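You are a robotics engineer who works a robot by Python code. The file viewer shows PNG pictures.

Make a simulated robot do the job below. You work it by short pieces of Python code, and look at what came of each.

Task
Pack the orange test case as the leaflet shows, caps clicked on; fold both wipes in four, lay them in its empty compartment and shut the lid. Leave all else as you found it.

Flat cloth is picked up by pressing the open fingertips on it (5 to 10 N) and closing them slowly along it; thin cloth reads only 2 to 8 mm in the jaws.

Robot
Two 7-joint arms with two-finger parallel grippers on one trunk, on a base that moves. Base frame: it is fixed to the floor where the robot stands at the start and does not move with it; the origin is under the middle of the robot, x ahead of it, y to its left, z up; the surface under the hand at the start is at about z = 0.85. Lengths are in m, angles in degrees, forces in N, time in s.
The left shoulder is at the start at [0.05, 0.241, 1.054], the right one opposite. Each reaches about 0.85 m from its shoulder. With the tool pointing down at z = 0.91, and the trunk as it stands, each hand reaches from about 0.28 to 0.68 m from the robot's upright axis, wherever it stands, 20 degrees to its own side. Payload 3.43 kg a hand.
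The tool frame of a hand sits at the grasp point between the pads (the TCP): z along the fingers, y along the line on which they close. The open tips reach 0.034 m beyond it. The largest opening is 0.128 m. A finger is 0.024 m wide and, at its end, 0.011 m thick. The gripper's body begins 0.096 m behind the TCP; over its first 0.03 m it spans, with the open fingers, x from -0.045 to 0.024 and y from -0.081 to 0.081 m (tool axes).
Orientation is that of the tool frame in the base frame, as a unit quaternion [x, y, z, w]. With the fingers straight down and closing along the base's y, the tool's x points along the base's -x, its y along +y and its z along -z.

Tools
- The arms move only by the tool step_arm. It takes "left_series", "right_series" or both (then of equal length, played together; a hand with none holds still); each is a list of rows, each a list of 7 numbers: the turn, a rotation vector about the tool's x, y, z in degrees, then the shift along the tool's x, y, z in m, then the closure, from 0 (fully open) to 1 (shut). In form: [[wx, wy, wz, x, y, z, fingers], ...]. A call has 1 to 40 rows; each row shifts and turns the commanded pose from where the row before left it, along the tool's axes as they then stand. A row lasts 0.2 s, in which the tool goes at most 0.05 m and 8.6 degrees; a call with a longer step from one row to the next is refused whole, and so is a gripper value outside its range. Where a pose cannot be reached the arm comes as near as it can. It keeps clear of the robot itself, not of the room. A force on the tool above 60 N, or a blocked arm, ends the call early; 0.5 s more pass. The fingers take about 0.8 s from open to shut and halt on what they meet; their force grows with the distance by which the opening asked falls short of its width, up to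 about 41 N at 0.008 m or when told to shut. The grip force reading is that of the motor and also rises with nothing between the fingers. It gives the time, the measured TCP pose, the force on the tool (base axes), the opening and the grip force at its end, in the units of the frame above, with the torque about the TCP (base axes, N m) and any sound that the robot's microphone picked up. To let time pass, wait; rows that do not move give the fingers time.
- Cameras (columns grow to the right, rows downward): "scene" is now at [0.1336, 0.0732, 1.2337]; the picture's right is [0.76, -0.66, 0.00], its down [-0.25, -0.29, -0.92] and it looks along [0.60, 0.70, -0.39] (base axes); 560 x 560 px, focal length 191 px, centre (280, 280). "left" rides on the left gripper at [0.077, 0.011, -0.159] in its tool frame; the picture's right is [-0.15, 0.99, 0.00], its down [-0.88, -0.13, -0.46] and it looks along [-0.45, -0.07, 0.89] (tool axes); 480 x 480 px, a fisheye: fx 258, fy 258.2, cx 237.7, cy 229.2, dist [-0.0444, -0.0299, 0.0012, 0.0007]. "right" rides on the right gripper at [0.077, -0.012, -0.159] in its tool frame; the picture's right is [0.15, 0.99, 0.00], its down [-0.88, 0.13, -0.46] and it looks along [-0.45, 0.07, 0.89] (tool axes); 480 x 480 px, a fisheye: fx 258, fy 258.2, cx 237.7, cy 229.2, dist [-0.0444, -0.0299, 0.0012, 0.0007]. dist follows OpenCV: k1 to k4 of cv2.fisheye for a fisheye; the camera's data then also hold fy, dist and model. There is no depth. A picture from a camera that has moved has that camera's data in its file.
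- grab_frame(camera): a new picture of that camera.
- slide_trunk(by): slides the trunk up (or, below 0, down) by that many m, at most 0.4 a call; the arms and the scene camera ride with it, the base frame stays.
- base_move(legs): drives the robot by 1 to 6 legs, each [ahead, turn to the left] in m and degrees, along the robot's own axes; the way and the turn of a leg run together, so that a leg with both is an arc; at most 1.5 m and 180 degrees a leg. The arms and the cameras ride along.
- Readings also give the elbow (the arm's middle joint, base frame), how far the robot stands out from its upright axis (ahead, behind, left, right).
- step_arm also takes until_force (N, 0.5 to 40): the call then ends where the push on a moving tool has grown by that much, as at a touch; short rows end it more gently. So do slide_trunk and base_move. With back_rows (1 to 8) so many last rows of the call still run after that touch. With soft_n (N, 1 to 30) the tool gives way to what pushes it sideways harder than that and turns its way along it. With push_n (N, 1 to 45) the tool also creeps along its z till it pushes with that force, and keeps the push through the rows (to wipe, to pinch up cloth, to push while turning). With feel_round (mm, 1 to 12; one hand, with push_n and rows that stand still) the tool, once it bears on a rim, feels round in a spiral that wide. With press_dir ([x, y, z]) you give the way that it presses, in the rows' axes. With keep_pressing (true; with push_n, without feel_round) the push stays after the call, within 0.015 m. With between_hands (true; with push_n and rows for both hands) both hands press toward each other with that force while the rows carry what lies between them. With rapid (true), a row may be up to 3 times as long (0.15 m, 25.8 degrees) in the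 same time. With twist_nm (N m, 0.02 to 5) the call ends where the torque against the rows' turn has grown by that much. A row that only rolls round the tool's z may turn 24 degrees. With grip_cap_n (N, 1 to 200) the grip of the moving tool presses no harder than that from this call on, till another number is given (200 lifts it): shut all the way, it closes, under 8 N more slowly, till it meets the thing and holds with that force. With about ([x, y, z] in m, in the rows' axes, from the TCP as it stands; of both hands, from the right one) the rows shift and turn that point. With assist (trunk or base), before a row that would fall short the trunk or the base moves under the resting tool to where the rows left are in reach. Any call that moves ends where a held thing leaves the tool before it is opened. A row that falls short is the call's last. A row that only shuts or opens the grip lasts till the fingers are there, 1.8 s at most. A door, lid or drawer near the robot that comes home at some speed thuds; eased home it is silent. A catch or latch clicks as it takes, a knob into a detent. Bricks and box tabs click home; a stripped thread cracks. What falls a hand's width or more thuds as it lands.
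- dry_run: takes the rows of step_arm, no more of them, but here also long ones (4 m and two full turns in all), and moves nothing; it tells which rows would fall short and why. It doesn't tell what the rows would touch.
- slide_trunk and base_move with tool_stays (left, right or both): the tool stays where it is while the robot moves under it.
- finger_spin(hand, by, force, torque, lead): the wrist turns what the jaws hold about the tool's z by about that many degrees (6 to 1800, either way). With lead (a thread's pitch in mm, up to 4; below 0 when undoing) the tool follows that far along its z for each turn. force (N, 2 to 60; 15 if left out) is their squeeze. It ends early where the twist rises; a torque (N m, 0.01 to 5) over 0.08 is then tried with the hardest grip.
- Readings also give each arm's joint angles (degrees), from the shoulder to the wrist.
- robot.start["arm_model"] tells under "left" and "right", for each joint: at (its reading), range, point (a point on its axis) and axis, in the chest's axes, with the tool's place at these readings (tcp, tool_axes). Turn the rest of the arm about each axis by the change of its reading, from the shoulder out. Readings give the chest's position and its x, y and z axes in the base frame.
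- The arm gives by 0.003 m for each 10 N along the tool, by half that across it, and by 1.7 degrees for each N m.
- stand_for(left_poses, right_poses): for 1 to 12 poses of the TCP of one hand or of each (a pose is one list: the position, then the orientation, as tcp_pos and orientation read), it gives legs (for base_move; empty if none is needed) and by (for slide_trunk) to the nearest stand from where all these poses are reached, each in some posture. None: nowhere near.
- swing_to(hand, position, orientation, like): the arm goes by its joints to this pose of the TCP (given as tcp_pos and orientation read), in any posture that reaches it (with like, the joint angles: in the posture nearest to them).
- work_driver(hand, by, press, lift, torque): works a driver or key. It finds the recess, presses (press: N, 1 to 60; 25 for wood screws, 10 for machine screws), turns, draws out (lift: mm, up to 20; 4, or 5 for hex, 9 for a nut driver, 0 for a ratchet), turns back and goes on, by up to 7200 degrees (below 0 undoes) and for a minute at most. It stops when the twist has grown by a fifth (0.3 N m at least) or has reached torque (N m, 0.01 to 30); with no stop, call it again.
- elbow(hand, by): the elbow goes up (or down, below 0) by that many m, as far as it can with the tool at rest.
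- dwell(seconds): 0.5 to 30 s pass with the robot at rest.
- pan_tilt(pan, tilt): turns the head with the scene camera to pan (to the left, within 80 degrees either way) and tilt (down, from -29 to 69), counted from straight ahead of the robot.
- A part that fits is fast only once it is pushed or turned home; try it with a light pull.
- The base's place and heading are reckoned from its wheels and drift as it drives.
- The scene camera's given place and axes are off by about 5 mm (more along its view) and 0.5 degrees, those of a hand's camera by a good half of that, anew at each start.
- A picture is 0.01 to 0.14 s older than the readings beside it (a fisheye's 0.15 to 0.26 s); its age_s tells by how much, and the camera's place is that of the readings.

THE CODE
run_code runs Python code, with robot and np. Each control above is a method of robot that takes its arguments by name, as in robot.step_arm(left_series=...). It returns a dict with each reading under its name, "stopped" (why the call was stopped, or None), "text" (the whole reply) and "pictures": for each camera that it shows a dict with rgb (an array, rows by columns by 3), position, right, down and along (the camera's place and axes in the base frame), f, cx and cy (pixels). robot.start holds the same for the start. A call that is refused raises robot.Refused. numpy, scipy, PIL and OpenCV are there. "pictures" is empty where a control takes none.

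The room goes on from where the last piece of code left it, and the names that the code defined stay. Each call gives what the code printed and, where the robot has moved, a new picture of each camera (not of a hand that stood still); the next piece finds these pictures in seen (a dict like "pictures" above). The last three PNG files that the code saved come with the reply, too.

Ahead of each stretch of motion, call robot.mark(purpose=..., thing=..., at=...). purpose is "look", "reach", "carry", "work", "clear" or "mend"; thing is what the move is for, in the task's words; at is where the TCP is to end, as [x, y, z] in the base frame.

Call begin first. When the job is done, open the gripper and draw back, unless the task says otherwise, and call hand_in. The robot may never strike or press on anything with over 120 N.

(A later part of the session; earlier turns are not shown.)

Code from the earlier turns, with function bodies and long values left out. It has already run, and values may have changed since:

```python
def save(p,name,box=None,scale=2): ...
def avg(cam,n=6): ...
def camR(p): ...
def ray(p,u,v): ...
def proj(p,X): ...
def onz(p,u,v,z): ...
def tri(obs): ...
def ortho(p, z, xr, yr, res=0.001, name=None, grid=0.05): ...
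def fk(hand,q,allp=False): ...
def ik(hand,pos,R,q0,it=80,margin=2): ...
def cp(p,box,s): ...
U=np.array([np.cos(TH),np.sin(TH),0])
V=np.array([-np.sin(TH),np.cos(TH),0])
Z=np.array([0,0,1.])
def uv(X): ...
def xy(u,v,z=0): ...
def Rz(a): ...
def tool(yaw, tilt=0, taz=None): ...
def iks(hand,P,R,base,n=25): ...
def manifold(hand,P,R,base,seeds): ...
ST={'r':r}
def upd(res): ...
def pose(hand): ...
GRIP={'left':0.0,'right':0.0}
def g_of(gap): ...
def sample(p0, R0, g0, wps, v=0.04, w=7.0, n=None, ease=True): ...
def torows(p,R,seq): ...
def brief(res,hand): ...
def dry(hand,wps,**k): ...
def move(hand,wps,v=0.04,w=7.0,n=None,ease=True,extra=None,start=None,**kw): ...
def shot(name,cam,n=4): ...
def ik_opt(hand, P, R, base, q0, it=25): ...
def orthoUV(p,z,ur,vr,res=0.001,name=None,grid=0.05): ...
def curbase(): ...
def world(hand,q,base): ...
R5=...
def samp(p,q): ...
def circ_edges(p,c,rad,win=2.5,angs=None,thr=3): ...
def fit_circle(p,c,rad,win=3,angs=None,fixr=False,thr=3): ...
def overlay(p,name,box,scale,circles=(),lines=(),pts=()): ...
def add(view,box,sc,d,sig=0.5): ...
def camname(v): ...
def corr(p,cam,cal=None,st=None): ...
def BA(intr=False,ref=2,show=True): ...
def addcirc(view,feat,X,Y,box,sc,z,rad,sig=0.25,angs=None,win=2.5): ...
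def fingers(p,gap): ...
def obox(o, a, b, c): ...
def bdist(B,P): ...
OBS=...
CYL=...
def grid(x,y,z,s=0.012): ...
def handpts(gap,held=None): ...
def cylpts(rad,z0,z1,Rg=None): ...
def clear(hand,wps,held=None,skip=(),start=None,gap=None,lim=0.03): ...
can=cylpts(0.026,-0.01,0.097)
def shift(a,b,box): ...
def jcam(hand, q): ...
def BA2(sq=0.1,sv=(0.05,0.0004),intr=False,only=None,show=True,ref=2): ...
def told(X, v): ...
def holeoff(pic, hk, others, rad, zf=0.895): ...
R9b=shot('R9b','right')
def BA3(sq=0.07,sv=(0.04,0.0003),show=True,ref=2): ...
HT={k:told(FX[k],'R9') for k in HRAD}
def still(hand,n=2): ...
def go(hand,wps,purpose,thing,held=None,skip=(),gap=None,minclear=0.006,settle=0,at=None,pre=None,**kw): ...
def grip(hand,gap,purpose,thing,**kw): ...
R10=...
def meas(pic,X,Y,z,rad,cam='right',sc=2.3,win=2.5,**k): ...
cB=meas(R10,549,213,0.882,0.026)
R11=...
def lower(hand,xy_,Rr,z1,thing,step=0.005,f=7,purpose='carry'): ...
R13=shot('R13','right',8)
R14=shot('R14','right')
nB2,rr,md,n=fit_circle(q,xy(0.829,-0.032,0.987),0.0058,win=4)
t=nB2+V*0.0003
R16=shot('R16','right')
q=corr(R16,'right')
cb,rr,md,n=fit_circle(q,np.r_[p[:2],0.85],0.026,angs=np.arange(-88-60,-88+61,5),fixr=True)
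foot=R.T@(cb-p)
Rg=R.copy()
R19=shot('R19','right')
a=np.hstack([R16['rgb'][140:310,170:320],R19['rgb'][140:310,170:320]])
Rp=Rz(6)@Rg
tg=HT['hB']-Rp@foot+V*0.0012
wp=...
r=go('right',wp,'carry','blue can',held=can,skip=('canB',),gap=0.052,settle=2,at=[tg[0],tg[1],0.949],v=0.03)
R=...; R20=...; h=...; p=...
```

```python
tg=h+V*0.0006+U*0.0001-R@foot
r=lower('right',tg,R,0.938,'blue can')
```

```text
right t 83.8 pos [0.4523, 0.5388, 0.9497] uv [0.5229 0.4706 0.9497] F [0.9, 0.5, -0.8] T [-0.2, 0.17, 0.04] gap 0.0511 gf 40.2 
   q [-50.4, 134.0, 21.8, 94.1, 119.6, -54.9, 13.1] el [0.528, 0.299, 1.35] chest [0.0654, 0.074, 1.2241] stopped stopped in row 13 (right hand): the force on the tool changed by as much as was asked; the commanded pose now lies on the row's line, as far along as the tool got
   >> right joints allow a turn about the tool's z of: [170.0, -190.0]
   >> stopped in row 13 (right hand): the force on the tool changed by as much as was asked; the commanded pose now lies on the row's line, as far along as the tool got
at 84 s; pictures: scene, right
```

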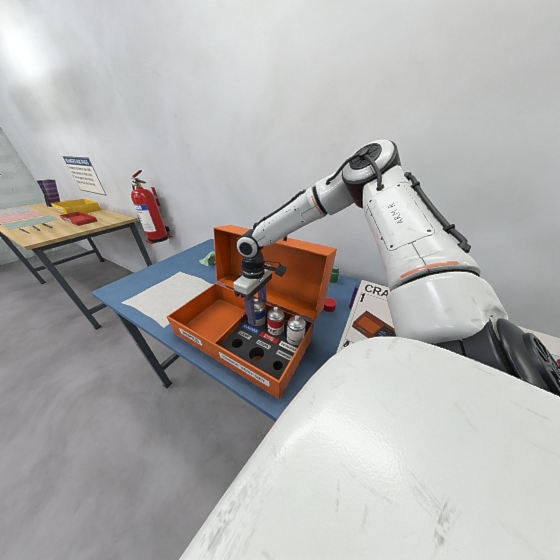

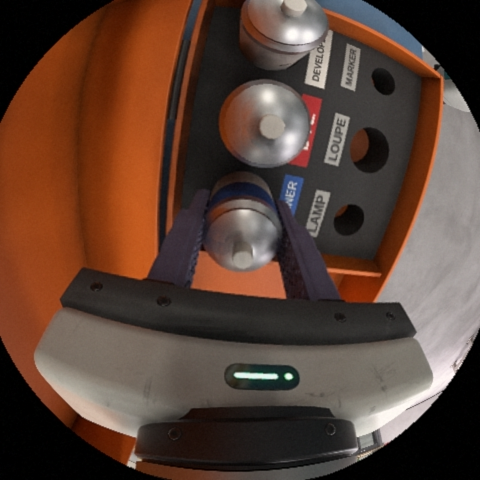

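```python
base=curbase()
def armclear(hand,q,base,keys=('lidside','lidtop','lidback','handle','leaflet')):
    p,R,pts,ax=fk(hand,q,True); Rb=Rz(base[2]); o=np.array([base[0],base[1],base[3]]); pts=pts@Rb.T+o; ax=ax@Rb.T
    segs={'upper':(pts[1],pts[3],0.055),'fore':(pts[3],pts[5],0.048),'wristcyl':(pts[5]-ax[5]*0.03,pts[5]+ax[5]*0.03,0.05),'elbow':(pts[3]-ax[3]*0.02,pts[3]+ax[3]*0.02,0.062)}
    best=(9,'','')
    for nm,(a,b,rr) in segs.items():
        P=np.linspace(a,b,25)
        for k in keys:
            d=bdist(OBS[k],P).min()-rr
            if d<best[0]: best=(round(float(d),3),nm,k)
    return best
def handclear(P,R,gap,skip=()):
    best=(9,)
    for nm,pp in handpts(gap).items():
        W=P+pp@R.T
        for k,B in OBS.items():
            d=bdist(B,W).min()
            if d<best[0]: best=(round(float(d),3),nm,k)
    return best
def selfmotion(hand,P,R,base,q0,step=8,n=25):
    bx,by,h,cz=base; Rb=Rz(h); p=Rb.T@(np.array(P)-[bx,by,cz]); Rr=Rb.T@R
    q,e=ik(hand,p,Rr,q0,it=80,margin=0.5)
    if e>1e-3: return []
    out=[q]
    for sg in (1,-1):
        qq=q.copy(); prev=None
        for i in range(n):
            pp,Rc,pts,ax=fk(hand,qq,True); J=np.vstack([np.cross(ax,pp-pts).T,ax.T]); nn=np.linalg.svd(J)[2][-1]
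            if prev is None: nn=nn*sg*np.sign(nn[0])
            elif nn@prev<0: nn=-nn
            prev=nn; q2,e=ik(hand,p,Rr,qq+step*nn,it=10,margin=0.5)
            if e>1e-3 or np.abs(q2-qq).max()<0.3: break
            qq=q2; out=out+[qq] if sg>0 else [qq]+out
    return out
qs=[20,110,-30,50,115,-75,-40]
for nm,P_,opts in [('capW',xy(0.851,0.443,0.89),[(az,t) for az in (60,75,90,105) for t in (25,35,45)]),('capR',xy(0.762,0.287,0.89),[(az,t) for az in (98,120) for t in (0,10,15,20)]),('loupe',xy(0.97,0.329,0.92),[(az,t) for az in (20,40,55) for t in (25,35)])]:
    for az,t in opts:
        R_=tool(az,t); o=selfmotion('right',P_,R_,base,qs,step=14,n=10)
        if not o: print(nm,az,t,'none'); continue
        cl=[armclear('right',q,base) for q in o]; i=int(np.argmax([c[0] for c in cl]))
        print(nm,az,t,'hand',handclear(P_,R_,0.07),'best',cl[i],o[i].round(0),'worst',min(c[0] for c in cl))
```

```text
capW 60 25 hand (0.009, 'wrist', 'lidback') best (-0.024, 'fore', 'lidside') [ 54.  73. -63.  53.  83. -53.   9.] worst -0.064
capW 60 35 hand (-0.001, 'wrist', 'lidback') best (-0.016, 'elbow', 'leaflet') [ 40.  79. -56.  65.  77. -39.  20.] worst -0.064
capW 60 45 hand (-0.0, 'wrist', 'lidback') best (-0.019, 'wristcyl', 'lidback') [ 105.   81. -143.   73.   62.  -15.   53.] worst -0.064
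capW 75 25 hand (0.039, 'wrist', 'lidback') best (-0.01, 'fore', 'lidside') [ 70.  73. -88.  47. 106. -49. -17.] worst -0.064
capW 75 35 hand (0.032, 'wrist', 'lidback') best (0.007, 'elbow', 'leaflet') [ 68.  80. -93.  58. 111. -33. -17.] worst -0.064
capW 75 45 hand (0.033, 'wrist', 'lidback') best (0.019, 'fore', 'lidback') [  93.   83. -130.   64.  138.  -14.  -35.] worst -0.064
capW 90 25 hand (0.076, 'wrist', 'lidback') best (-0.005, 'fore', 'lidback') [ 75.  69. -99.  35. 125. -54. -46.] worst -0.057
capW 90 35 hand (0.076, 'wrist', 'lidside') best (0.019, 'elbow', 'leaflet') [  87.   75. -124.   45.  151.  -39.  -58.] worst -0.064
capW 90 45 hand (0.076, 'wrist', 'lidback') best (0.008, 'elbow', 'leaflet') [  73.   79. -109.   50.  164.  -33.  -73.] worst -0.064
capW 105 25 none
capW 105 35 hand (0.095, 'body', 'lidback') best (-0.027, 'elbow', 'leaflet') [  71.   63. -112.   15.  164.  -63.  -82.] worst -0.045
capW 105 45 hand (0.099, 'body', 'lidback') best (-0.042, 'elbow', 'leaflet') [ 60.  66. -91.  17. 164. -61. -90.] worst -0.057
capR 98 0 hand (0.003, 'body', 'lidback') best (-0.014, 'wristcyl', 'lidback') [-42. 127. -29.  78. 163. -40. -54.] worst -0.024
capR 98 10 hand (0.003, 'body', 'lidback') best (-0.008, 'wristcyl', 'lidside') [-29. 121. -36.  83. 164. -33. -60.] worst -0.044
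capR 98 15 hand (0.003, 'body', 'lidback') best (0.006, 'wristcyl', 'lidback') [ 48. 102. -78.  85. 111. -49. -33.] worst -0.062
capR 98 20 hand (0.004, 'body', 'lidside') best (0.023, 'wristcyl', 'lidback') [ 63. 104. -92.  86. 112. -46. -37.] worst -0.061
capR 120 0 hand (-0.002, 'body', 'lidside') best (-0.014, 'wristcyl', 'lidback') [-42. 127. -29.  78. 163. -40. -76.] worst -0.024
capR 120 10 hand (0.005, 'body', 'lidback') best (0.006, 'wristcyl', 'lidback') [-31. 118. -33.  78. 164. -40. -83.] worst -0.037
capR 120 15 hand (0.013, 'body', 'lidside') best (0.021, 'wristcyl', 'lidside') [-24. 114. -37.  78. 164. -41. -86.] worst -0.064
capR 120 20 hand (0.022, 'body', 'lidside') best (0.039, 'wristcyl', 'lidside') [-15. 110. -42.  77. 164. -42. -90.] worst -0.064
loupe 20 25 none
loupe 20 35 hand (0.052, 'finger', 'wall') best (0.031, 'fore', 'lidside') [  96.   78. -129.   48.   85.  -41.   52.] worst -0.064
loupe 40 25 hand (0.044, 'finger', 'wall') best (0.017, 'elbow', 'leaflet') [  87.   70. -129.   24.  130.  -49.   -4.] worst -0.043
loupe 40 35 hand (0.041, 'finger', 'wall') best (0.037, 'elbow', 'leaflet') [ 105.   81. -141.   47.  108.  -32.   15.] worst -0.064
loupe 55 25 none
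loupe 55 35 hand (0.036, 'finger', 'wall') best (0.037, 'elbow', 'leaflet') [ 103.   80. -146.   39.  144.  -33.  -27.] worst -0.064
at 84 s; pictures: none, as the robot has not moved
```

```python
print(uv(np.array(base[:2]+(0,))),base)
for va in (0.2,0.27,0.34):
    b=xy(0.082,va); bs=(b[0],b[1],98,1.223); print('va',va)
    for nm,P_,opts in [('capW',xy(0.851,0.443,0.89),[(98,0),(98,12),(130,12)]),('capR',xy(0.762,0.287,0.89),[(120,10),(120,18)]),('loupe',xy(0.97,0.329,0.92),[(15,15),(15,25)]),('holeW',xy(0.521,0.326,0.99),[(108,0)])]:
        for az,t in opts:
            R_=tool(az,t); o=selfmotion('right',P_,R_,bs,[0,120,-10,60,130,-70,-40],step=14,n=8)
            if not o: print('  ',nm,az,t,'none'); continue
            cl=[armclear('right',q,bs) for q in o]; i=int(np.argmax([c[0] for c in cl]))
            print('  ',nm,az,t,'hand',handclear(P_,R_,0.07),'best',cl[i],o[i].round(0),[(int(q[4]),c[0]) for q,c in zip(o,cl)][::2])
```

```text
[0.07506234 0.06417792 0.        ] (0.0654, 0.074, np.float64(89.13481297032514), 1.2241)
va 0.2
   capW 98 0 hand (0.089, 'body', 'lidback') best (0.021, 'fore', 'lidback') [-45. 110. -29.  50. 164. -56. -63.] [(163, 0.021), (145, 0.019), (126, 0.012), (116, 0.005), (112, 0.002), (110, 0.0), (108, -0.001), (106, -0.003)]
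   capW 98 12 hand (0.088, 'body', 'lidback') best (0.023, 'fore', 'lidback') [-14. 105. -51.  56. 164. -49. -69.] [(163, 0.023), (153, 0.021), (141, 0.016), (131, 0.011), (123, 0.004), (115, -0.003), (105, -0.015)]
   capW 130 12 hand (0.09, 'body', 'lidback') best (0.017, 'fore', 'lidback') [ -35.  101.  -28.   42.  164.  -63. -102.] [(163, 0.017), (153, 0.014), (141, 0.008), (135, 0.005), (132, 0.003), (129, 0.001), (126, -0.001), (122, -0.004)]
   capR 120 10 hand (0.005, 'body', 'lidback') best (0.014, 'wristcyl', 'lidside') [  26.  122.  -98.   88.  164.  -37. -102.] [(163, 0.014), (146, 0.009), (129, 0.005), (112, 0.002), (97, 0.002), (83, -0.029), (68, -0.047)]
   capR 120 18 hand (0.019, 'body', 'lidback') best (0.039, 'wristcyl', 'lidback') [  42.  123. -108.   84.  163.  -43. -107.] [(163, 0.039), (144, 0.034), (126, 0.031), (109, 0.024), (93, -0.024), (78, -0.047)]
   loupe 15 15 hand (0.063, 'body', 'wall') best (0.034, 'fore', 'lidback') [-18.  99. -58.  34. 163. -51.   5.] [(163, 0.033), (155, 0.032), (142, 0.03), (132, 0.027), (122, 0.024), (112, 0.02), (99, 0.015)]
   loupe 15 25 hand (0.059, 'finger', 'wall') best (0.04, 'fore', 'lidback') [ -8. 108. -72.  55. 164. -28.   9.] [(163, 0.04), (149, 0.039), (132, 0.036), (116, 0.033), (102, 0.03), (88, 0.024), (74, -0.012)]
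   holeW 108 0 none
va 0.27
   capW 98 0 hand (0.089, 'body', 'lidback') best (0.028, 'fore', 'handle') [-13. 108. -58.  59. 158. -52. -66.] [(163, 0.025), (149, 0.027), (135, 0.023), (124, 0.018), (114, 0.01), (104, -0.001), (93, -0.017)]
   capW 98 12 hand (0.088, 'body', 'lidback') best (0.026, 'fore', 'lidtop') [ 15. 108. -81.  62. 164. -47. -76.] [(163, 0.026), (149, 0.022), (134, 0.015), (120, 0.003), (105, -0.015), (89, -0.04)]
   capW 130 12 hand (0.09, 'body', 'lidback') best (0.026, 'fore', 'lidback') [  10.  102.  -75.   50.  164.  -60. -108.] [(163, 0.026), (156, 0.023), (144, 0.018), (133, 0.01), (120, -0.003), (105, -0.019), (88, -0.044)]
   capR 120 10 hand (0.005, 'body', 'lidback') best (0.016, 'wristcyl', 'lidback') [  43.  127. -112.   87.  155.  -41. -105.] [(163, 0.015), (145, 0.013), (126, 0.008), (109, 0.005), (93, 0.001), (78, -0.044)]
   capR 120 18 hand (0.019, 'body', 'lidback') best (0.041, 'fore', 'lidback') [  50.  127. -118.   81.  163.  -47. -115.] [(163, 0.041), (151, 0.039), (132, 0.035), (114, 0.025), (97, -0.018), (81, -0.048)]
   loupe 15 15 hand (0.063, 'body', 'wall') best (0.038, 'fore', 'lidback') [ 24. 101. -99.  37. 164. -50.  -2.] [(163, 0.038), (147, 0.033), (130, 0.022), (112, 0.009), (92, -0.006), (73, -0.02)]
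   loupe 15 25 hand (0.059, 'finger', 'wall') best (0.041, 'fore', 'lidback') [ 19. 109. -97.  57. 164. -28.   1.] [(163, 0.041), (146, 0.038), (127, 0.032), (109, 0.023), (91, 0.013), (74, -0.018)]
   holeW 108 0 none
va 0.34
   capW 98 0 hand (0.089, 'body', 'lidback') best (0.027, 'fore', 'lidtop') [ 31. 109. -91.  64. 141. -53. -64.] [(163, 0.021), (148, 0.025), (133, 0.024), (118, 0.015), (104, -0.002), (88, -0.034), (72, -0.049)]
   capW 98 12 hand (0.088, 'body', 'lidback') best (0.026, 'fore', 'lidtop') [  34.  112. -101.   64.  164.  -47.  -83.] [(163, 0.026), (150, 0.022), (132, 0.011), (115, -0.006), (97, -0.03), (80, -0.049)]
   capW 130 12 hand (0.09, 'body', 'lidback') best (0.027, 'fore', 'lidtop') [  35.  106. -101.   53.  164.  -60. -115.] [(163, 0.027), (153, 0.023), (136, 0.013), (119, -0.013), (100, -0.04), (82, -0.05)]
   capR 120 10 hand (0.005, 'body', 'lidback') best (0.012, 'fore', 'lidside') [  65.  137. -119.   82.  134.  -52. -101.] [(163, 0.009), (143, 0.011), (124, 0.012), (106, 0.009)]
   capR 120 18 hand (0.019, 'body', 'lidback') best (0.038, 'wristcyl', 'lidback') [  79.  141. -117.   75.  129.  -63. -105.] [(163, 0.031), (149, 0.034), (129, 0.038), (111, 0.009)]
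   loupe 15 15 hand (0.063, 'body', 'wall') best (0.031, 'elbow', 'lidtop') [  53.  105. -126.   34.  164.  -51.   -9.] [(163, 0.031), (149, 0.022), (127, 0.002), (106, -0.022), (84, -0.047), (63, -0.052)]
   loupe 15 25 hand (0.059, 'finger', 'wall') best (0.036, 'fore', 'lidtop') [  42.  113. -117.   55.  163.  -29.   -8.] [(163, 0.036), (150, 0.033), (128, 0.025), (108, 0.01), (88, -0.008), (69, -0.028)]
   holeW 108 0 none
at 84 s; pictures: none, as the robot has not moved
```

```python
S21=shot('S21','scene'); q=corr(S21,'scene'); qj=ST['r']['right_joint angles']
p,R,pts=world('right',qj,base); print(uv(p),uv(pose('right')[0]))
ax=fk('right',qj,True)[3]@Rz(base[2]).T
def capsule_lines(a,b,rr):
    d=(b-a)/np.linalg.norm(b-a); n=np.cross(d,(a+b)/2-q['position']); n/=np.linalg.norm(n); return [(a+n*rr,b+n*rr),(a-n*rr,b-n*rr)]
L=capsule_lines(pts[3],pts[5],0.035)+capsule_lines(pts[1],pts[3],0.05)+capsule_lines(pts[5],p,0.04)
def ring(c,n,rr):
    a=np.cross(n,Z); a/=np.linalg.norm(a); return (c,rr,np.array([a,np.cross(n,a),n]).T)
overlay(q,'a.png',(215,120,500,345),4,lines=L,circles=[ring(pts[5]+ax[5]*s,ax[5],0.04) for s in (-.04,.04)]+[ring(pts[3]+ax[3]*s,ax[3],0.05) for s in (-.045,.045)])
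```

```text
[0.52325238 0.47065643 0.94994466] [0.52288471 0.47060844 0.9497    ]
at 84 s; pictures: a.png
```

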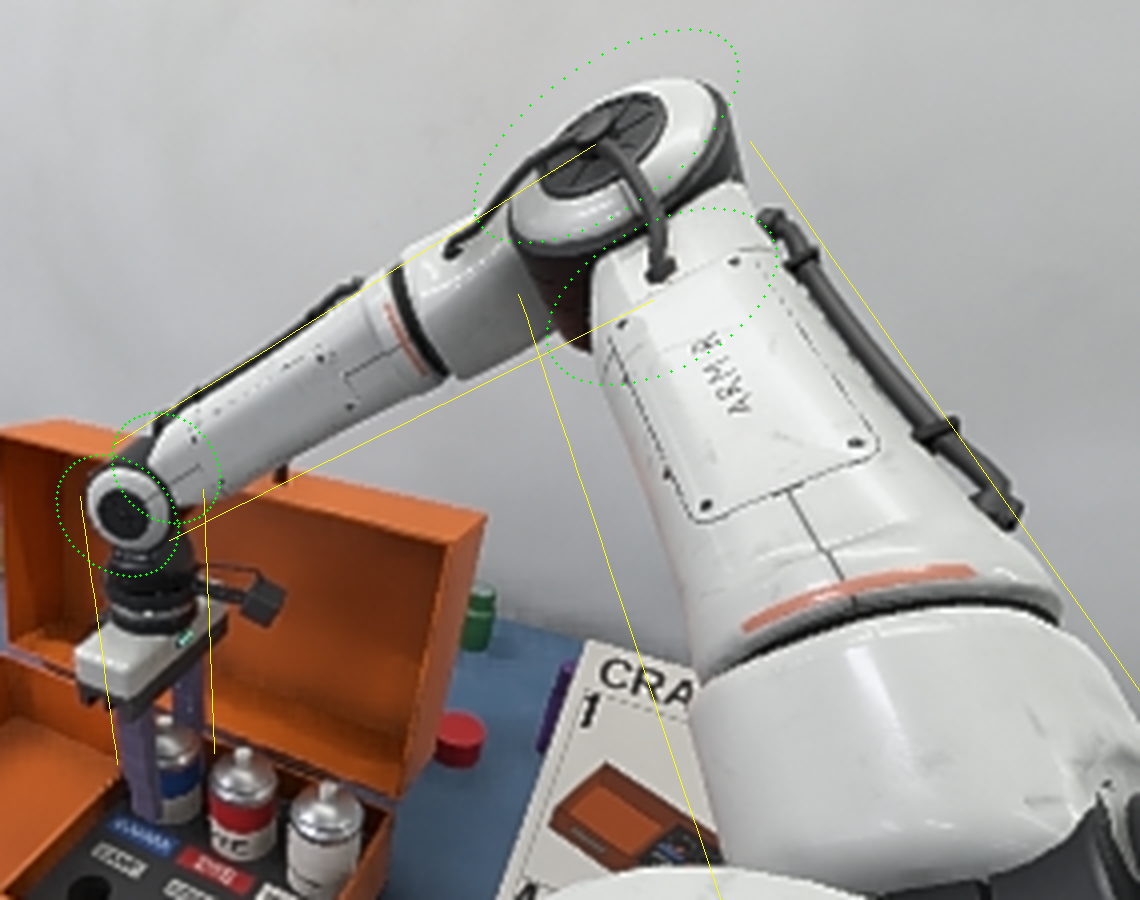

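```python
def armclear(hand,q,base,keys=('lidside','lidtop','lidback','handle','leaflet')):
    p,R,pts,ax=fk(hand,q,True); Rb=Rz(base[2]); o=np.array([base[0],base[1],base[3]]); pts=pts@Rb.T+o; ax=ax@Rb.T
    segs={'upper':(pts[1],pts[3],0.043),'fore':(pts[3],pts[5],0.033),'wristcyl':(pts[5]-ax[5]*0.022,pts[5]+ax[5]*0.022,0.032),'elbow':(pts[3]-ax[3]*0.02,pts[3]+ax[3]*0.02,0.047)}
    best=(9,'','')
    for nm,(a,b,rr) in segs.items():
        P=np.linspace(a,b,25)
        for k in keys:
            d=bdist(OBS[k],P).min()-rr
            if d<best[0]: best=(round(float(d),3),nm,k)
    return best
def handpts(gap,held=None):
    h=gap/2; parts={'finger':np.vstack([grid((-.012,.012),sorted((s*h,s*(h+.011))),(0.0,.034),.006) for s in (1,-1)]+[grid((-.012,.012),sorted((s*h,s*(h+.017))),(-.11,0.0),.008) for s in (1,-1)]),
    'body':np.vstack([grid((-.045,.024),(-.07,.07),(-.126,-.096)),grid((-.045,.028),(-.066,.066),(-.15,-.11))]),'cam':grid((.03,.10),(-.035,.02),(-.195,-.145)),'wrist':cylpts(0.034,-.25,-.15)}
    if held is not None: parts['held']=held
    return parts
for nm,P_,opts in [('capW',xy(0.851,0.443,0.89),[(az,t) for az in (65,80,90) for t in (20,28,36,44)]),('capR',xy(0.762,0.287,0.89),[(98,0),(120,0),(150,0),(188,0),(120,10),(120,15),(120,20),(135,12)]),('loupe',xy(0.97,0.329,0.92),[(az,t) for az in (30,45) for t in (25,35)]),('lamp',xy(0.98,-0.118,0.945),[(az,t) for az in (-8,) for t in (20,30)])]:
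    for az,t in opts:
        R_=tool(az,t); o=selfmotion('right',P_,R_,base,qs,step=14,n=12)
        if not o: print(nm,az,t,'none'); continue
        cl=[armclear('right',q,base) for q in o]; i=int(np.argmax([c[0] for c in cl]))
        print(nm,az,t,'hand',handclear(P_,R_,0.07),'best',cl[i],o[i].round(0),[(round(world('right',q,base)[2][3][2],2),int(1000*c[0])) for q,c in zip(o,cl) if c[0]>-0.005][::2])
```

```text
capW 65 20 hand (0.054, 'cam', 'lidback') best (-0.001, 'fore', 'lidback') [ 100.   64. -146.   43.  135.  -44.  -11.] [(np.float64(1.23), -3)]
capW 65 28 hand (0.048, 'cam', 'lidback') best (0.0, 'fore', 'lidside') [ 62.  76. -78.  56.  92. -45.   3.] [(np.float64(1.18), -1), (np.float64(1.19), -1), (np.float64(1.21), -2), (np.float64(1.23), -4), (np.float64(1.24), -4)]
capW 65 36 hand (0.038, 'wrist', 'lidback') best (0.008, 'fore', 'lidback') [ 50.  81. -71.  64.  87. -34.  10.] [(np.float64(1.17), -4), (np.float64(1.19), 8), (np.float64(1.2), 7), (np.float64(1.21), 6), (np.float64(1.22), 4), (np.float64(1.23), 2)]
capW 65 44 hand (0.029, 'wrist', 'lidback') best (0.013, 'fore', 'lidback') [ 36.  83. -61.  70.  78. -22.  20.] [(np.float64(1.17), 0), (np.float64(1.19), 13), (np.float64(1.2), 12), (np.float64(1.2), 12), (np.float64(1.21), 11), (np.float64(1.23), 10)]
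capW 80 20 hand (0.073, 'body', 'lidback') best (-0.0, 'fore', 'lidback') [  96.   62. -146.   36.  150.  -49.  -37.] [(np.float64(1.2), -4), (np.float64(1.21), -2), (np.float64(1.22), 0)]
capW 80 28 hand (0.07, 'body', 'lidback') best (0.014, 'elbow', 'leaflet') [ 70.  75. -91.  48. 113. -46. -27.] [(np.float64(1.17), -3), (np.float64(1.19), 14), (np.float64(1.21), 13), (np.float64(1.22), 11), (np.float64(1.23), 10)]
capW 80 36 hand (0.068, 'body', 'lidback') best (0.029, 'fore', 'lidback') [  85.   79. -117.   55.  130.  -31.  -34.] [(np.float64(1.18), 2), (np.float64(1.19), 15), (np.float64(1.2), 28), (np.float64(1.21), 28), (np.float64(1.23), 24)]
capW 80 44 hand (0.067, 'wrist', 'lidback') best (0.041, 'elbow', 'leaflet') [  92.   81. -130.   60.  153.  -20.  -53.] [(np.float64(1.17), 0), (np.float64(1.19), 12), (np.float64(1.19), 22), (np.float64(1.2), 31), (np.float64(1.21), 41), (np.float64(1.22), 40)]
capW 90 20 hand (0.084, 'body', 'lidback') best (-0.005, 'fore', 'lidback') [  89.   60. -140.   26.  155.  -56.  -52.] []
capW 90 28 hand (0.084, 'body', 'lidback') best (0.018, 'fore', 'lidback') [  81.   71. -112.   39.  135.  -48.  -49.] [(np.float64(1.18), -2), (np.float64(1.19), 15), (np.float64(1.21), 16), (np.float64(1.22), 14)]
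capW 90 36 hand (0.084, 'body', 'lidback') best (0.036, 'elbow', 'leaflet') [  88.   75. -127.   46.  154.  -38.  -60.] [(np.float64(1.17), 0), (np.float64(1.19), 14), (np.float64(1.2), 28), (np.float64(1.22), 34)]
capW 90 44 hand (0.083, 'body', 'lidback') best (0.027, 'elbow', 'leaflet') [  77.   79. -115.   49.  164.  -33.  -72.] [(np.float64(1.18), 1), (np.float64(1.19), 13), (np.float64(1.2), 25)]
capR 98 0 hand (0.003, 'body', 'lidback') best (0.007, 'fore', 'lidback') [-42. 127. -29.  78. 163. -40. -54.] [(np.float64(1.34), 7), (np.float64(1.34), 6), (np.float64(1.32), 3), (np.float64(1.28), 2), (np.float64(1.25), 2), (np.float64(1.23), 1), (np.float64(1.23), 1), (np.float64(1.22), 1), (np.float64(1.22), 1), (np.float64(1.21), 1), (np.float64(1.21), 1)]
capR 120 0 hand (-0.002, 'body', 'lidside') best (0.007, 'fore', 'lidback') [-42. 127. -29.  78. 163. -40. -76.] [(np.float64(1.34), 7), (np.float64(1.34), 6), (np.float64(1.31), 3), (np.float64(1.27), 2), (np.float64(1.24), 2), (np.float64(1.23), 1), (np.float64(1.23), 1), (np.float64(1.22), 1), (np.float64(1.22), 1), (np.float64(1.21), 1), (np.float64(1.2), 1)]
capR 150 0 hand (0.012, 'body', 'lidback') best (0.007, 'fore', 'lidback') [ -42.  127.  -29.   78.  164.  -40. -106.] [(np.float64(1.34), 7), (np.float64(1.33), 5), (np.float64(1.3), 3), (np.float64(1.26), 2), (np.float64(1.24), 2), (np.float64(1.23), 1), (np.float64(1.23), 1), (np.float64(1.22), 1), (np.float64(1.22), 1), (np.float64(1.21), 1), (np.float64(1.2), 1)]
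capR 188 0 hand (0.019, 'wrist', 'lidside') best (0.007, 'fore', 'lidback') [ -42.  127.  -29.   78.  163.  -40. -144.] [(np.float64(1.34), 7), (np.float64(1.34), 6), (np.float64(1.32), 3), (np.float64(1.28), 2), (np.float64(1.25), 2), (np.float64(1.23), 1), (np.float64(1.23), 1), (np.float64(1.22), 1), (np.float64(1.22), 1), (np.float64(1.21), 1), (np.float64(1.21), 1)]
capR 120 10 hand (0.005, 'body', 'lidback') best (0.03, 'wristcyl', 'lidback') [-31. 118. -33.  78. 164. -40. -83.] [(np.float64(1.33), 30), (np.float64(1.32), 27), (np.float64(1.29), 26), (np.float64(1.26), 26), (np.float64(1.25), 26), (np.float64(1.24), 26), (np.float64(1.22), 26), (np.float64(1.21), 26), (np.float64(1.19), 14)]
capR 120 15 hand (0.013, 'body', 'lidside') best (0.046, 'wristcyl', 'lidback') [-24. 114. -37.  78. 164. -41. -86.] [(np.float64(1.32), 46), (np.float64(1.3), 44), (np.float64(1.28), 43), (np.float64(1.26), 43), (np.float64(1.24), 43), (np.float64(1.23), 43), (np.float64(1.21), 36), (np.float64(1.19), 12)]
capR 120 20 hand (0.022, 'body', 'lidside') best (0.064, 'wristcyl', 'lidback') [-15. 110. -42.  77. 164. -42. -90.] [(np.float64(1.31), 64), (np.float64(1.3), 63), (np.float64(1.28), 62), (np.float64(1.26), 62), (np.float64(1.24), 61), (np.float64(1.23), 50), (np.float64(1.21), 29), (np.float64(1.18), -1)]
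capR 135 12 hand (0.025, 'body', 'lidside') best (0.044, 'wristcyl', 'lidback') [-32. 116. -31.  74. 164. -45. -99.] [(np.float64(1.32), 44), (np.float64(1.3), 41), (np.float64(1.27), 40), (np.float64(1.25), 40), (np.float64(1.24), 39), (np.float64(1.23), 39), (np.float64(1.22), 39), (np.float64(1.21), 34), (np.float64(1.19), 17)]
loupe 30 25 hand (0.049, 'finger', 'wall') best (0.045, 'elbow', 'leaflet') [  94.   68. -146.   26.  136.  -46.   10.] [(np.float64(1.17), 3), (np.float64(1.18), 4), (np.float64(1.19), 17), (np.float64(1.2), 29), (np.float64(1.21), 42)]
loupe 30 35 hand (0.046, 'finger', 'wall') best (0.059, 'elbow', 'leaflet') [ 109.   79. -146.   49.   98.  -34.   36.] [(np.float64(1.18), 3), (np.float64(1.19), 16), (np.float64(1.2), 27), (np.float64(1.21), 37), (np.float64(1.22), 49), (np.float64(1.23), 59)]
loupe 45 25 hand (0.042, 'finger', 'wall') best (0.036, 'elbow', 'leaflet') [  89.   68. -146.   20.  153.  -49.  -16.] [(np.float64(1.18), -2), (np.float64(1.19), 7), (np.float64(1.19), 17), (np.float64(1.2), 28), (np.float64(1.21), 36)]
loupe 45 35 hand (0.039, 'finger', 'wall') best (0.055, 'elbow', 'leaflet') [ 108.   81. -146.   46.  120.  -31.    1.] [(np.float64(1.18), 2), (np.float64(1.19), 15), (np.float64(1.2), 24), (np.float64(1.21), 33), (np.float64(1.21), 41), (np.float64(1.23), 53)]
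lamp -8 20 hand (0.045, 'finger', 'wall') best (0.056, 'elbow', 'leaflet') [  73.  101. -146.   18.  162.  -56.    3.] [(np.float64(1.22), 56), (np.float64(1.22), 47), (np.float64(1.21), 34), (np.float64(1.2), 22), (np.float64(1.19), 11), (np.float64(1.18), 4), (np.float64(1.17), 3), (np.float64(1.17), 7)]
lamp -8 30 hand (0.041, 'finger', 'wall') best (0.124, 'elbow', 'leaflet') [  36.  110. -117.   48.  164.  -29.    8.] [(np.float64(1.29), 124), (np.float64(1.28), 114), (np.float64(1.27), 94), (np.float64(1.24), 66), (np.float64(1.21), 29)]
at 84 s; pictures: none, as the robot has not moved
```

```python
grip('right',0.068,'clear','blue can'); R21=shot('R21','right'); q=corr(R21,'right')
NZ={}
for nm,pic,guess in [('B',R21,(0.5229,0.471)),('R',R21,(0.5224,0.3995)),('W',R21,(0.5212,0.3265)),('R',R14,(0.5224,0.3995)),('W',R14,(0.5212,0.3265)),('R',R20,(0.5224,0.3995)),('W',R20,(0.5212,0.3265)),('W',R13,(0.5212,0.3265))]:
    q=corr(pic,'right'); c,rr,md,n=fit_circle(q,xy(*guess,0.9915),0.0057,win=3); print(nm,uv(c).round(4),round(rr,4),round(md,2)); NZ.setdefault(nm,[]).append((q,*proj(q,c)))
for nm in 'RW': X,e=tri(NZ[nm]); print(nm,uv(X).round(4),e)
CYL['canB']=(0.5229,0.471,.026,.992)
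p,R=pose('right')
wp=[(np.r_[p[:2],1.04],tool(98)),(xy(0.51,0.33,1.14),tool(98,3,40)),(xy(0.62,0.19,1.195),tool(98,8,20),g_of(0.075)),(xy(0.80,0.16,1.13),tool(98,5,15),g_of(0.08)),(xy(0.891,0.168,1.0),tool(98),g_of(0.08)),(xy(0.891,0.168,0.95),tool(98),g_of(0.08))]
r=go('right',wp,'reach','blue cap',settle=2)
if r:
    R22=shot('R22','right'); q=corr(R22,'right'); cB,rr,md,n=fit_circle(q,cB,0.0255,win=4); print(uv(cB),rr,md)
    overlay(q,'a.png',(140,100,360,280),5,circles=[(cB,rr),(np.r_[cB[:2],0.851],rr)])
```

```text
right t 84.5 pos [0.4523, 0.5389, 0.9497] uv [0.5229 0.4707 0.9497] F [0.9, 0.5, 1.3] T [-0.21, 0.17, 0.04] gap 0.068 gf 0.0 
   q [-50.5, 134.0, 21.8, 94.1, 119.6, -54.9, 13.1] el [0.528, 0.299, 1.35] chest [0.0654, 0.074, 1.2242] stopped None
   >> right joints allow a turn about the tool's z of: [170.0, -190.0]
B [0.5226 0.4701 0.9915] 0.0058 0.32
R [0.5214 0.3975 0.9915] 0.0058 0.42
W [0.5203 0.3257 0.9915] 0.0058 0.21
R [0.5216 0.3978 0.9915] 0.0059 0.35
W [0.5208 0.3258 0.9915] 0.0059 0.23
R [0.521  0.397  0.9915] 0.0058 0.25
W [0.5199 0.3255 0.9915] 0.0058 0.14
W [0.5208 0.3247 0.9915] 0.0059 0.17
R [0.5215 0.3972 0.9924] [[0.3, -0.5], [0.5, 0.1], [-0.6, 0.3]]
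W [0.5204 0.3253 0.9907] [[-0.3, -0.1], [0.8, -0.9], [-0.8, -0.1], [0.4, 0.9]]
clear: {'lidlow': (0.016, 'finger', [0.523, 0.471, 0.97]), 'wallB': (0.01, 'finger', [0.523, 0.471, 0.957]), 'div': (0.023, 'finger', [0.523, 0.471, 0.957]), 'canB': (0.008, 'finger', [0.523, 0.471, 1.019]), 'lidtop': (0.03, 'body', [0.523, 0.471, 1.039]), 'mirror': (0.021, 'finger', [0.891, 0.168, 0.95])}
right t 89.7 pos [0.8587, 0.289, 0.9509] uv [0.8906 0.1667 0.9509] F [0.5, 2.6, 1.5] T [-0.6, -0.08, 0.1] gap 0.0792 gf 0.0 
   q [44.6, 95.1, -63.3, 46.2, 105.4, -79.1, -58.2] el [0.618, 0.115, 1.237] chest [0.0653, 0.074, 1.2242] stopped None
   >> right joints allow a turn about the tool's z of: [230.0, -110.0]
   err mm [-0.2 -1.4  0.9] deg [-0.06 -0.25 -0.13]
[0.89178374 0.16491051 0.882     ] 0.02494813210182157 0.2280075727335
at 90 s; pictures: scene, right, a.png
```

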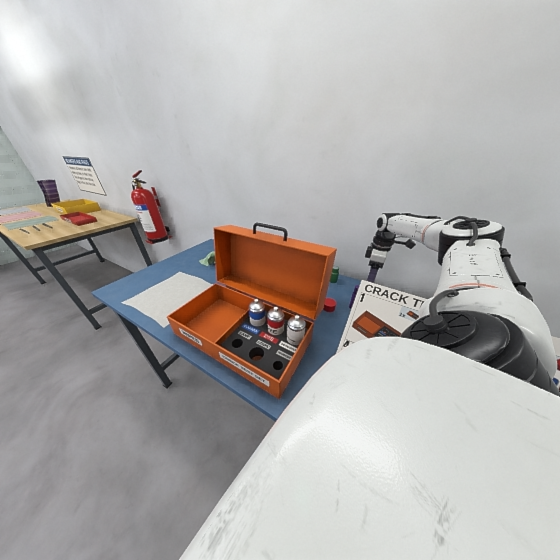

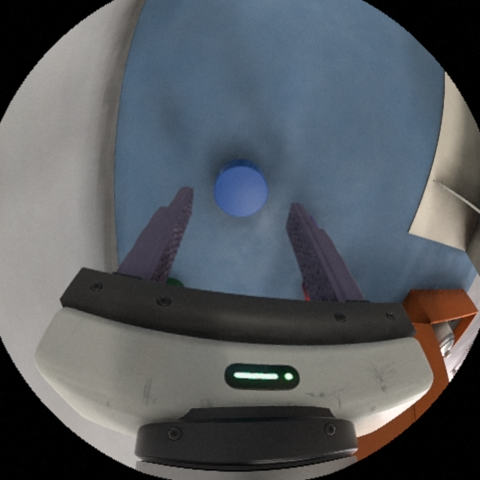

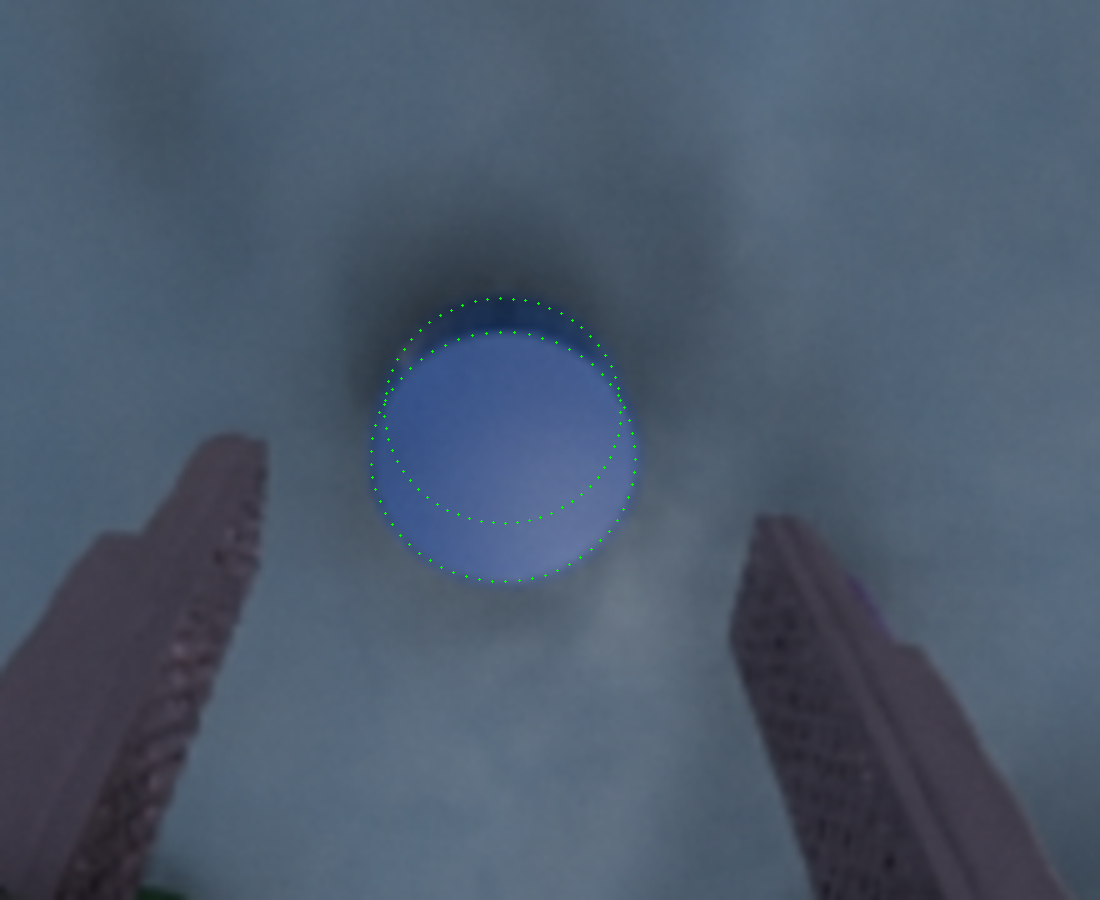

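```python
def tricirc(pics,guess,rad,win=4,**k):
    obs=[];rs=[]
    for pic in pics:
        q=corr(pic,'right'); c,rr,md,n=fit_circle(q,guess,rad,win=win,**k); obs.append((q,*proj(q,c))); rs.append((round(rr,4),round(md,2),uv(c).round(4)[:2].tolist()))
    X,e=tri(obs); print(uv(X).round(4),e,rs); return X
X=tricirc([R10,R11,R22],xy(0.891,0.167,0.88),0.0255); X=tricirc([R10,R11,R22],X,0.0255)
Xr=tricirc([R10,R11,R9b],xy(0.762,0.2867,0.882),0.0255); Xr=tricirc([R10,R11,R9b],Xr,0.0255)
Xw=tricirc([R10,R5],xy(0.851,0.443,0.882),0.0255)
```

```text
[0.8909 0.1672 0.8753] [[0.2, -0.3], [-0.7, 0.3], [0.4, 0.1]] [(np.float64(0.0252), np.float64(0.1), [0.891, 0.1679]), (np.float64(0.0253), np.float64(0.17), [0.8903, 0.1673]), (np.float64(0.0251), np.float64(0.24), [0.8916, 0.1656])]
[0.8909 0.1672 0.8752] [[0.2, -0.3], [-0.7, 0.3], [0.4, 0.1]] [(np.float64(0.0255), np.float64(0.1), [0.891, 0.1676]), (np.float64(0.0258), np.float64(0.13), [0.8903, 0.1668]), (np.float64(0.0256), np.float64(0.24), [0.8913, 0.1671])]
[0.7617 0.2864 0.8815] [[0.3, -0.2], [-0.3, 0.0], [-0.1, 0.2]] [(np.float64(0.0256), np.float64(0.11), [0.7623, 0.2867]), (np.float64(0.0256), np.float64(0.12), [0.7615, 0.2861]), (np.float64(0.0256), np.float64(0.14), [0.7611, 0.2861])]
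[0.7617 0.2864 0.8815] [[0.3, -0.2], [-0.3, 0.0], [-0.1, 0.2]] [(np.float64(0.0256), np.float64(0.11), [0.7621, 0.2868]), (np.float64(0.0256), np.float64(0.12), [0.7613, 0.2863]), (np.float64(0.0256), np.float64(0.14), [0.7615, 0.2862])]
[0.8511 0.4415 0.8836] [[0.0, -0.1], [0.1, 0.0]] [(np.float64(0.0259), np.float64(0.12), [0.851, 0.443]), (np.float64(0.026), np.float64(0.01), [0.8516, 0.4424])]
at 90 s; pictures: none, as the robot has not moved
```

```python
t=xy(0.891,0.1675)
r=go('right',[(np.r_[t[:2],0.92],tool(98),g_of(0.075)),(np.r_[t[:2],0.8895],tool(98),g_of(0.072))],'reach','blue cap',v=0.025,skip=('capB',))
grip('right',None,'reach','blue cap',grip_cap_n=200); R23=shot('R23','right',6); q=corr(R23,'right'); p,R=pose('right')
for z in (0.876,0.882):
    c,rr,md,n=fit_circle(q,np.r_[t[:2],z],0.0256,win=4); print(z,uv(c).round(4),rr,md,R.T@(c-p))
cb,r2,md,n=fit_circle(q,np.r_[t[:2],0.851],0.0257,angs=np.arange(-82-50,-82+51,5),fixr=True); print('foot',uv(cb).round(4),md)
overlay(q,'a.png',(180,150,300,270),8,circles=[(c,rr),(np.r_[c[:2],0.851],rr)])
```

```text
clear: {'mirror': (0.021, 'finger', [0.891, 0.167, 0.945])}
right t 91.0 pos [0.8588, 0.2899, 0.89] uv [0.8908 0.1676 0.89  ] F [0.8, 1.7, 0.3] T [-0.51, 0.19, 0.03] gap 0.0731 gf 0.0 
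   q [40.3, 90.0, -69.2, 41.3, 112.7, -71.2, -61.3] el [0.617, 0.133, 1.215] chest [0.0653, 0.0739, 1.2242] stopped None
   >> right joints allow a turn about the tool's z of: [230.0, -110.0]
   err mm [-0.2  0.   0.5] deg [ 0.09 -0.08 -0.13]
right t 92.2 pos [0.8592, 0.2897, 0.8897] uv [0.8912 0.1673 0.8897] F [0.9, 1.5, -0.6] T [-0.47, 0.11, -0.1] gap 0.0446 gf 41.0 
   q [40.2, 90.0, -69.2, 41.2, 112.7, -71.2, -61.3] el [0.617, 0.133, 1.214] chest [0.0654, 0.074, 1.2242] stopped None
   >> right joints allow a turn about the tool's z of: [230.0, -110.0]
0.876 [0.8911 0.1719 0.876 ] 0.025840462879494847 0.6122968196382396 [-0.00457959  0.00013494  0.01370584]
0.882 [0.8899 0.1686 0.882 ] 0.025434294665807752 0.7054300415002447 [-0.00133145  0.00127936  0.00769984]
foot [0.8912 0.1683 0.851 ] 0.3636219015377666
at 92 s; pictures: scene, right, a.png
```

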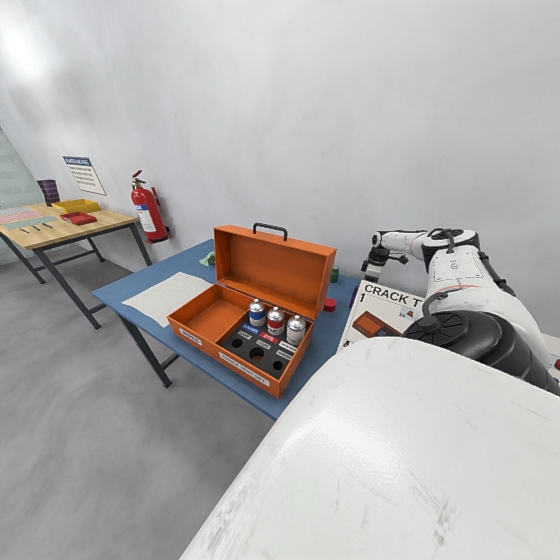

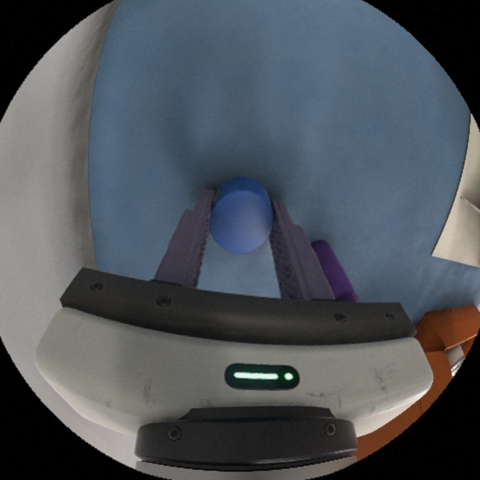

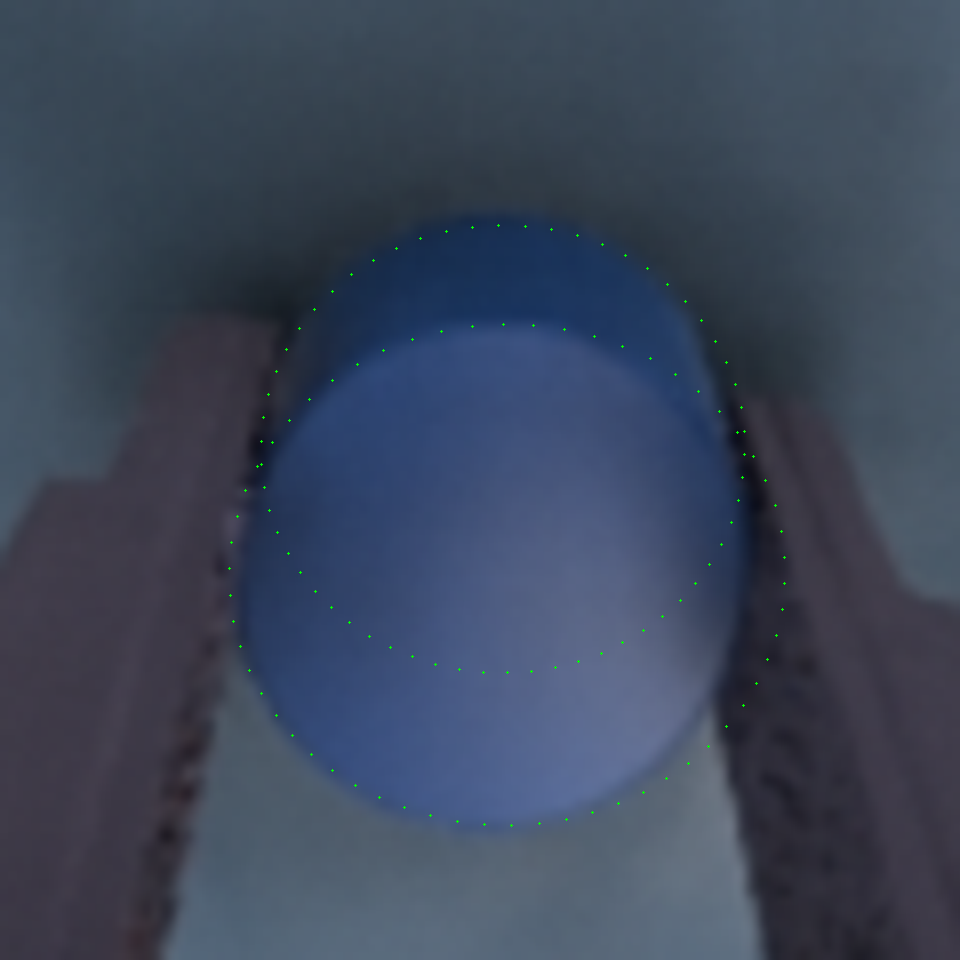

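```python
robot.mark(purpose='reach',thing='blue cap',at=p.tolist())
r=upd(robot.step_arm(right_series=[[0,0,0,0,0,0,1.0]]*3,grip_cap_n=10)); brief(r,'right')
R24=shot('R24','right',6); q=corr(R24,'right'); p,R=pose('right')
c,rr,md,n=fit_circle(q,np.r_[t[:2],0.882],0.0256,win=4); print(uv(c).round(4),rr,md,R.T@(c-p))
overlay(q,'a.png',(180,150,300,270),8,circles=[(c,rr),(np.r_[c[:2],0.851],rr)])
```

```text
right t 93.0 pos [0.8592, 0.2898, 0.8896] uv [0.8912 0.1674 0.8896] F [0.9, 1.4, -0.6] T [-0.47, 0.11, -0.1] gap 0.0472 gf 12.1 
   q [40.2, 90.0, -69.2, 41.1, 112.7, -71.2, -61.3] el [0.617, 0.133, 1.214] chest [0.0654, 0.074, 1.2242] stopped None
   >> right joints allow a turn about the tool's z of: [230.0, -110.0]
[0.89   0.1686 0.882 ] 0.025342284038668065 0.5555745927134015 [-0.00120404  0.0011391   0.00759988]
at 93 s; pictures: scene, a.png
```

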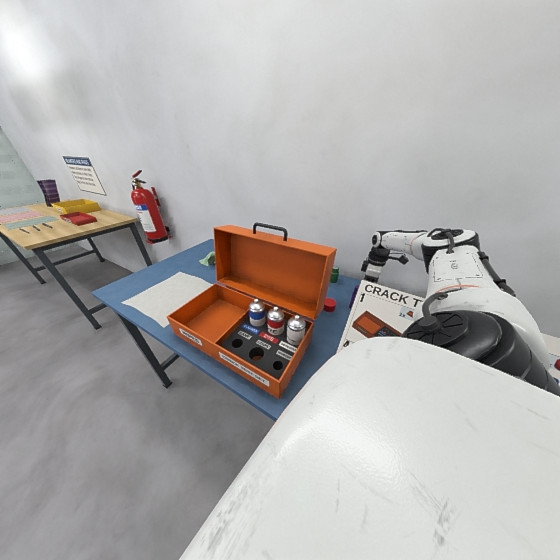

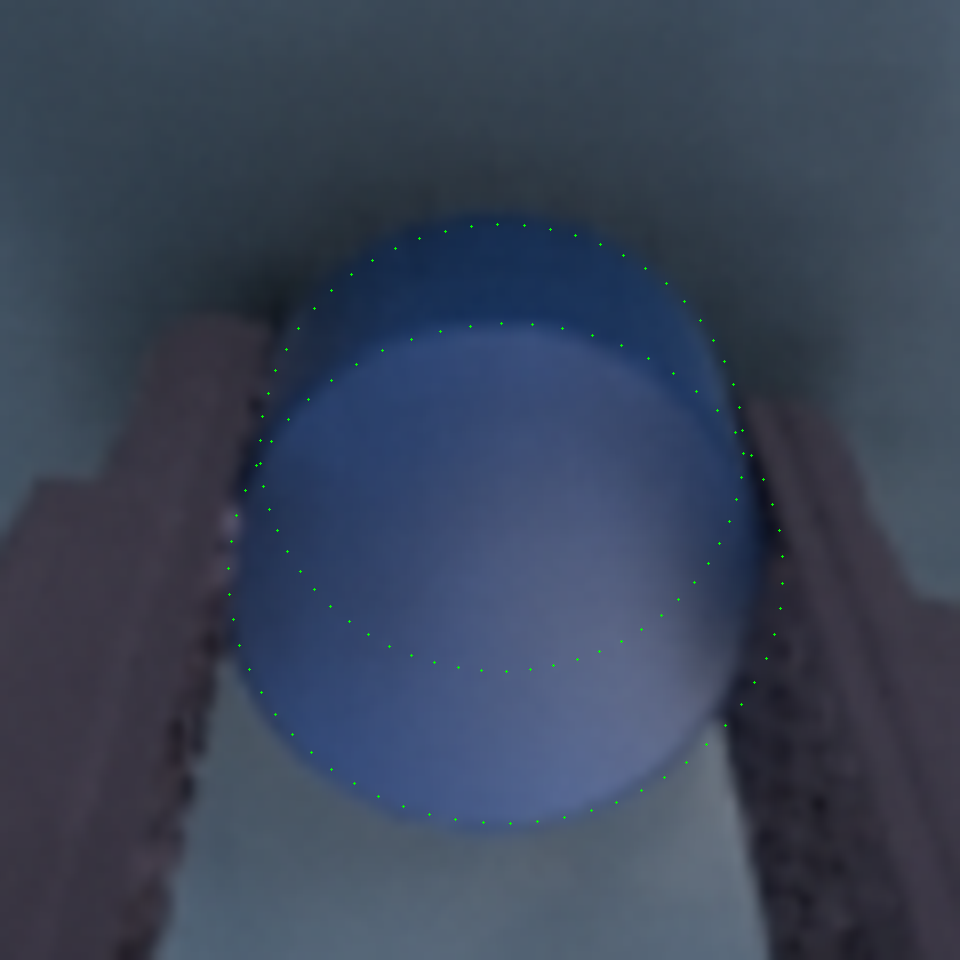

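```python
arcs=lambda a:np.r_[np.arange(a-50,a+51,4),np.arange(a+180-50,a+180+51,4)]
c,rr,md,n=fit_circle(q,np.r_[t[:2],0.882],0.0256,win=3,angs=arcs(-82)); print(uv(c).round(4),rr,md,R.T@(c-p))
cb,r2,md,n=fit_circle(q,np.r_[t[:2],0.851],0.0258,angs=np.arange(-82-50,-82+51,4),fixr=True); print('foot',uv(cb).round(4),md,R.T@(cb-p))
capfoot=R.T@(np.r_[(c+cb)[:2]/2,0.851]-p); capfoot[1]*=0.5; print(capfoot)
Rg=R.copy(); cap=cylpts(0.026,0.007,0.039)
canB=xy(0.5226,0.4703); tg=canB-Rg@capfoot
wp=[(np.r_[p[:2]+[-0.002,0],0.99],tool(98)),(xy(0.80,0.165,1.12),tool(98,5,15)),(xy(0.62,0.19,1.195),tool(98,8,20)),(xy(0.51,0.31,1.15),tool(98,3,40)),(xy(0.515,0.45,1.08),tool(98)),(np.r_[tg[:2],1.038],Rg)]
r=go('right',wp,'carry','blue cap',held=cap,skip=('capB',),gap=0.048,settle=4,at=[tg[0],tg[1],0.998],grip_cap_n=20)
if r and not r['stopped']:
    R25=shot('R25','right',6); q=corr(R25,'right'); p,R=pose('right')
    for nm,g in (('R',(0.5214,0.3975)),('W',(0.5204,0.3255))):
        c,rr,md,n=fit_circle(q,xy(*g,0.9915),0.0057,win=3); print(nm,uv(c).round(4),round(rr,4),round(md,2))
    h=holeoff(R25,'hB',['hLa','hLo'],0.0272,zf=0.899); print(uv(h),uv(p+R@capfoot))
    overlay(q,'a.png',(160,100,330,280),6,circles=[(np.r_[canB[:2],0.96],.026),(p+R@capfoot,.0258),(p+R@(capfoot-[0,0,.031]),.0258)])
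```

```text
[0.892  0.1691 0.882 ] 0.025068062941712918 0.3942366902006498 [-0.0016643  -0.00082963  0.00760345]
foot [0.8911 0.1681 0.851 ] 0.2045166972048353 [-0.00065974  0.00012382  0.03860076]
[-0.00114165 -0.00016477  0.03860207]
clear: {'canB': (0.007, 'held', [0.522, 0.469, 1.038]), 'canR': (0.019, 'held', [0.522, 0.469, 1.038])}
right t 98.3 pos [0.4511, 0.5361, 1.039] uv [0.5213 0.4681 1.039 ] F [1.7, 0.9, -0.2] T [-0.2, 0.09, 0.1] gap 0.0468 gf 17.6 
   q [-38.0, 133.3, 22.2, 94.9, 123.7, -66.2, 11.7] el [0.53, 0.266, 1.384] chest [0.0654, 0.074, 1.2238] stopped None
   >> right joints allow a turn about the tool's z of: [170.0, -190.0]
   err mm [-0.9 -1.1  1. ] deg [0.23 0.26 0.16]
R [0.5218 0.3976 0.9915] 0.0057 0.42
W [0.5208 0.3258 0.9915] 0.0057 0.19
   hLa [-0.3 -0.5 -0.1] 0.0168 0.11
   hLo [-0.2 -0.3  0.1] 0.0219 0.1
[0.52325297 0.47037189 0.899     ] [0.52139114 0.46946882 1.00040497]
at 98 s; pictures: scene, right, a.png
```

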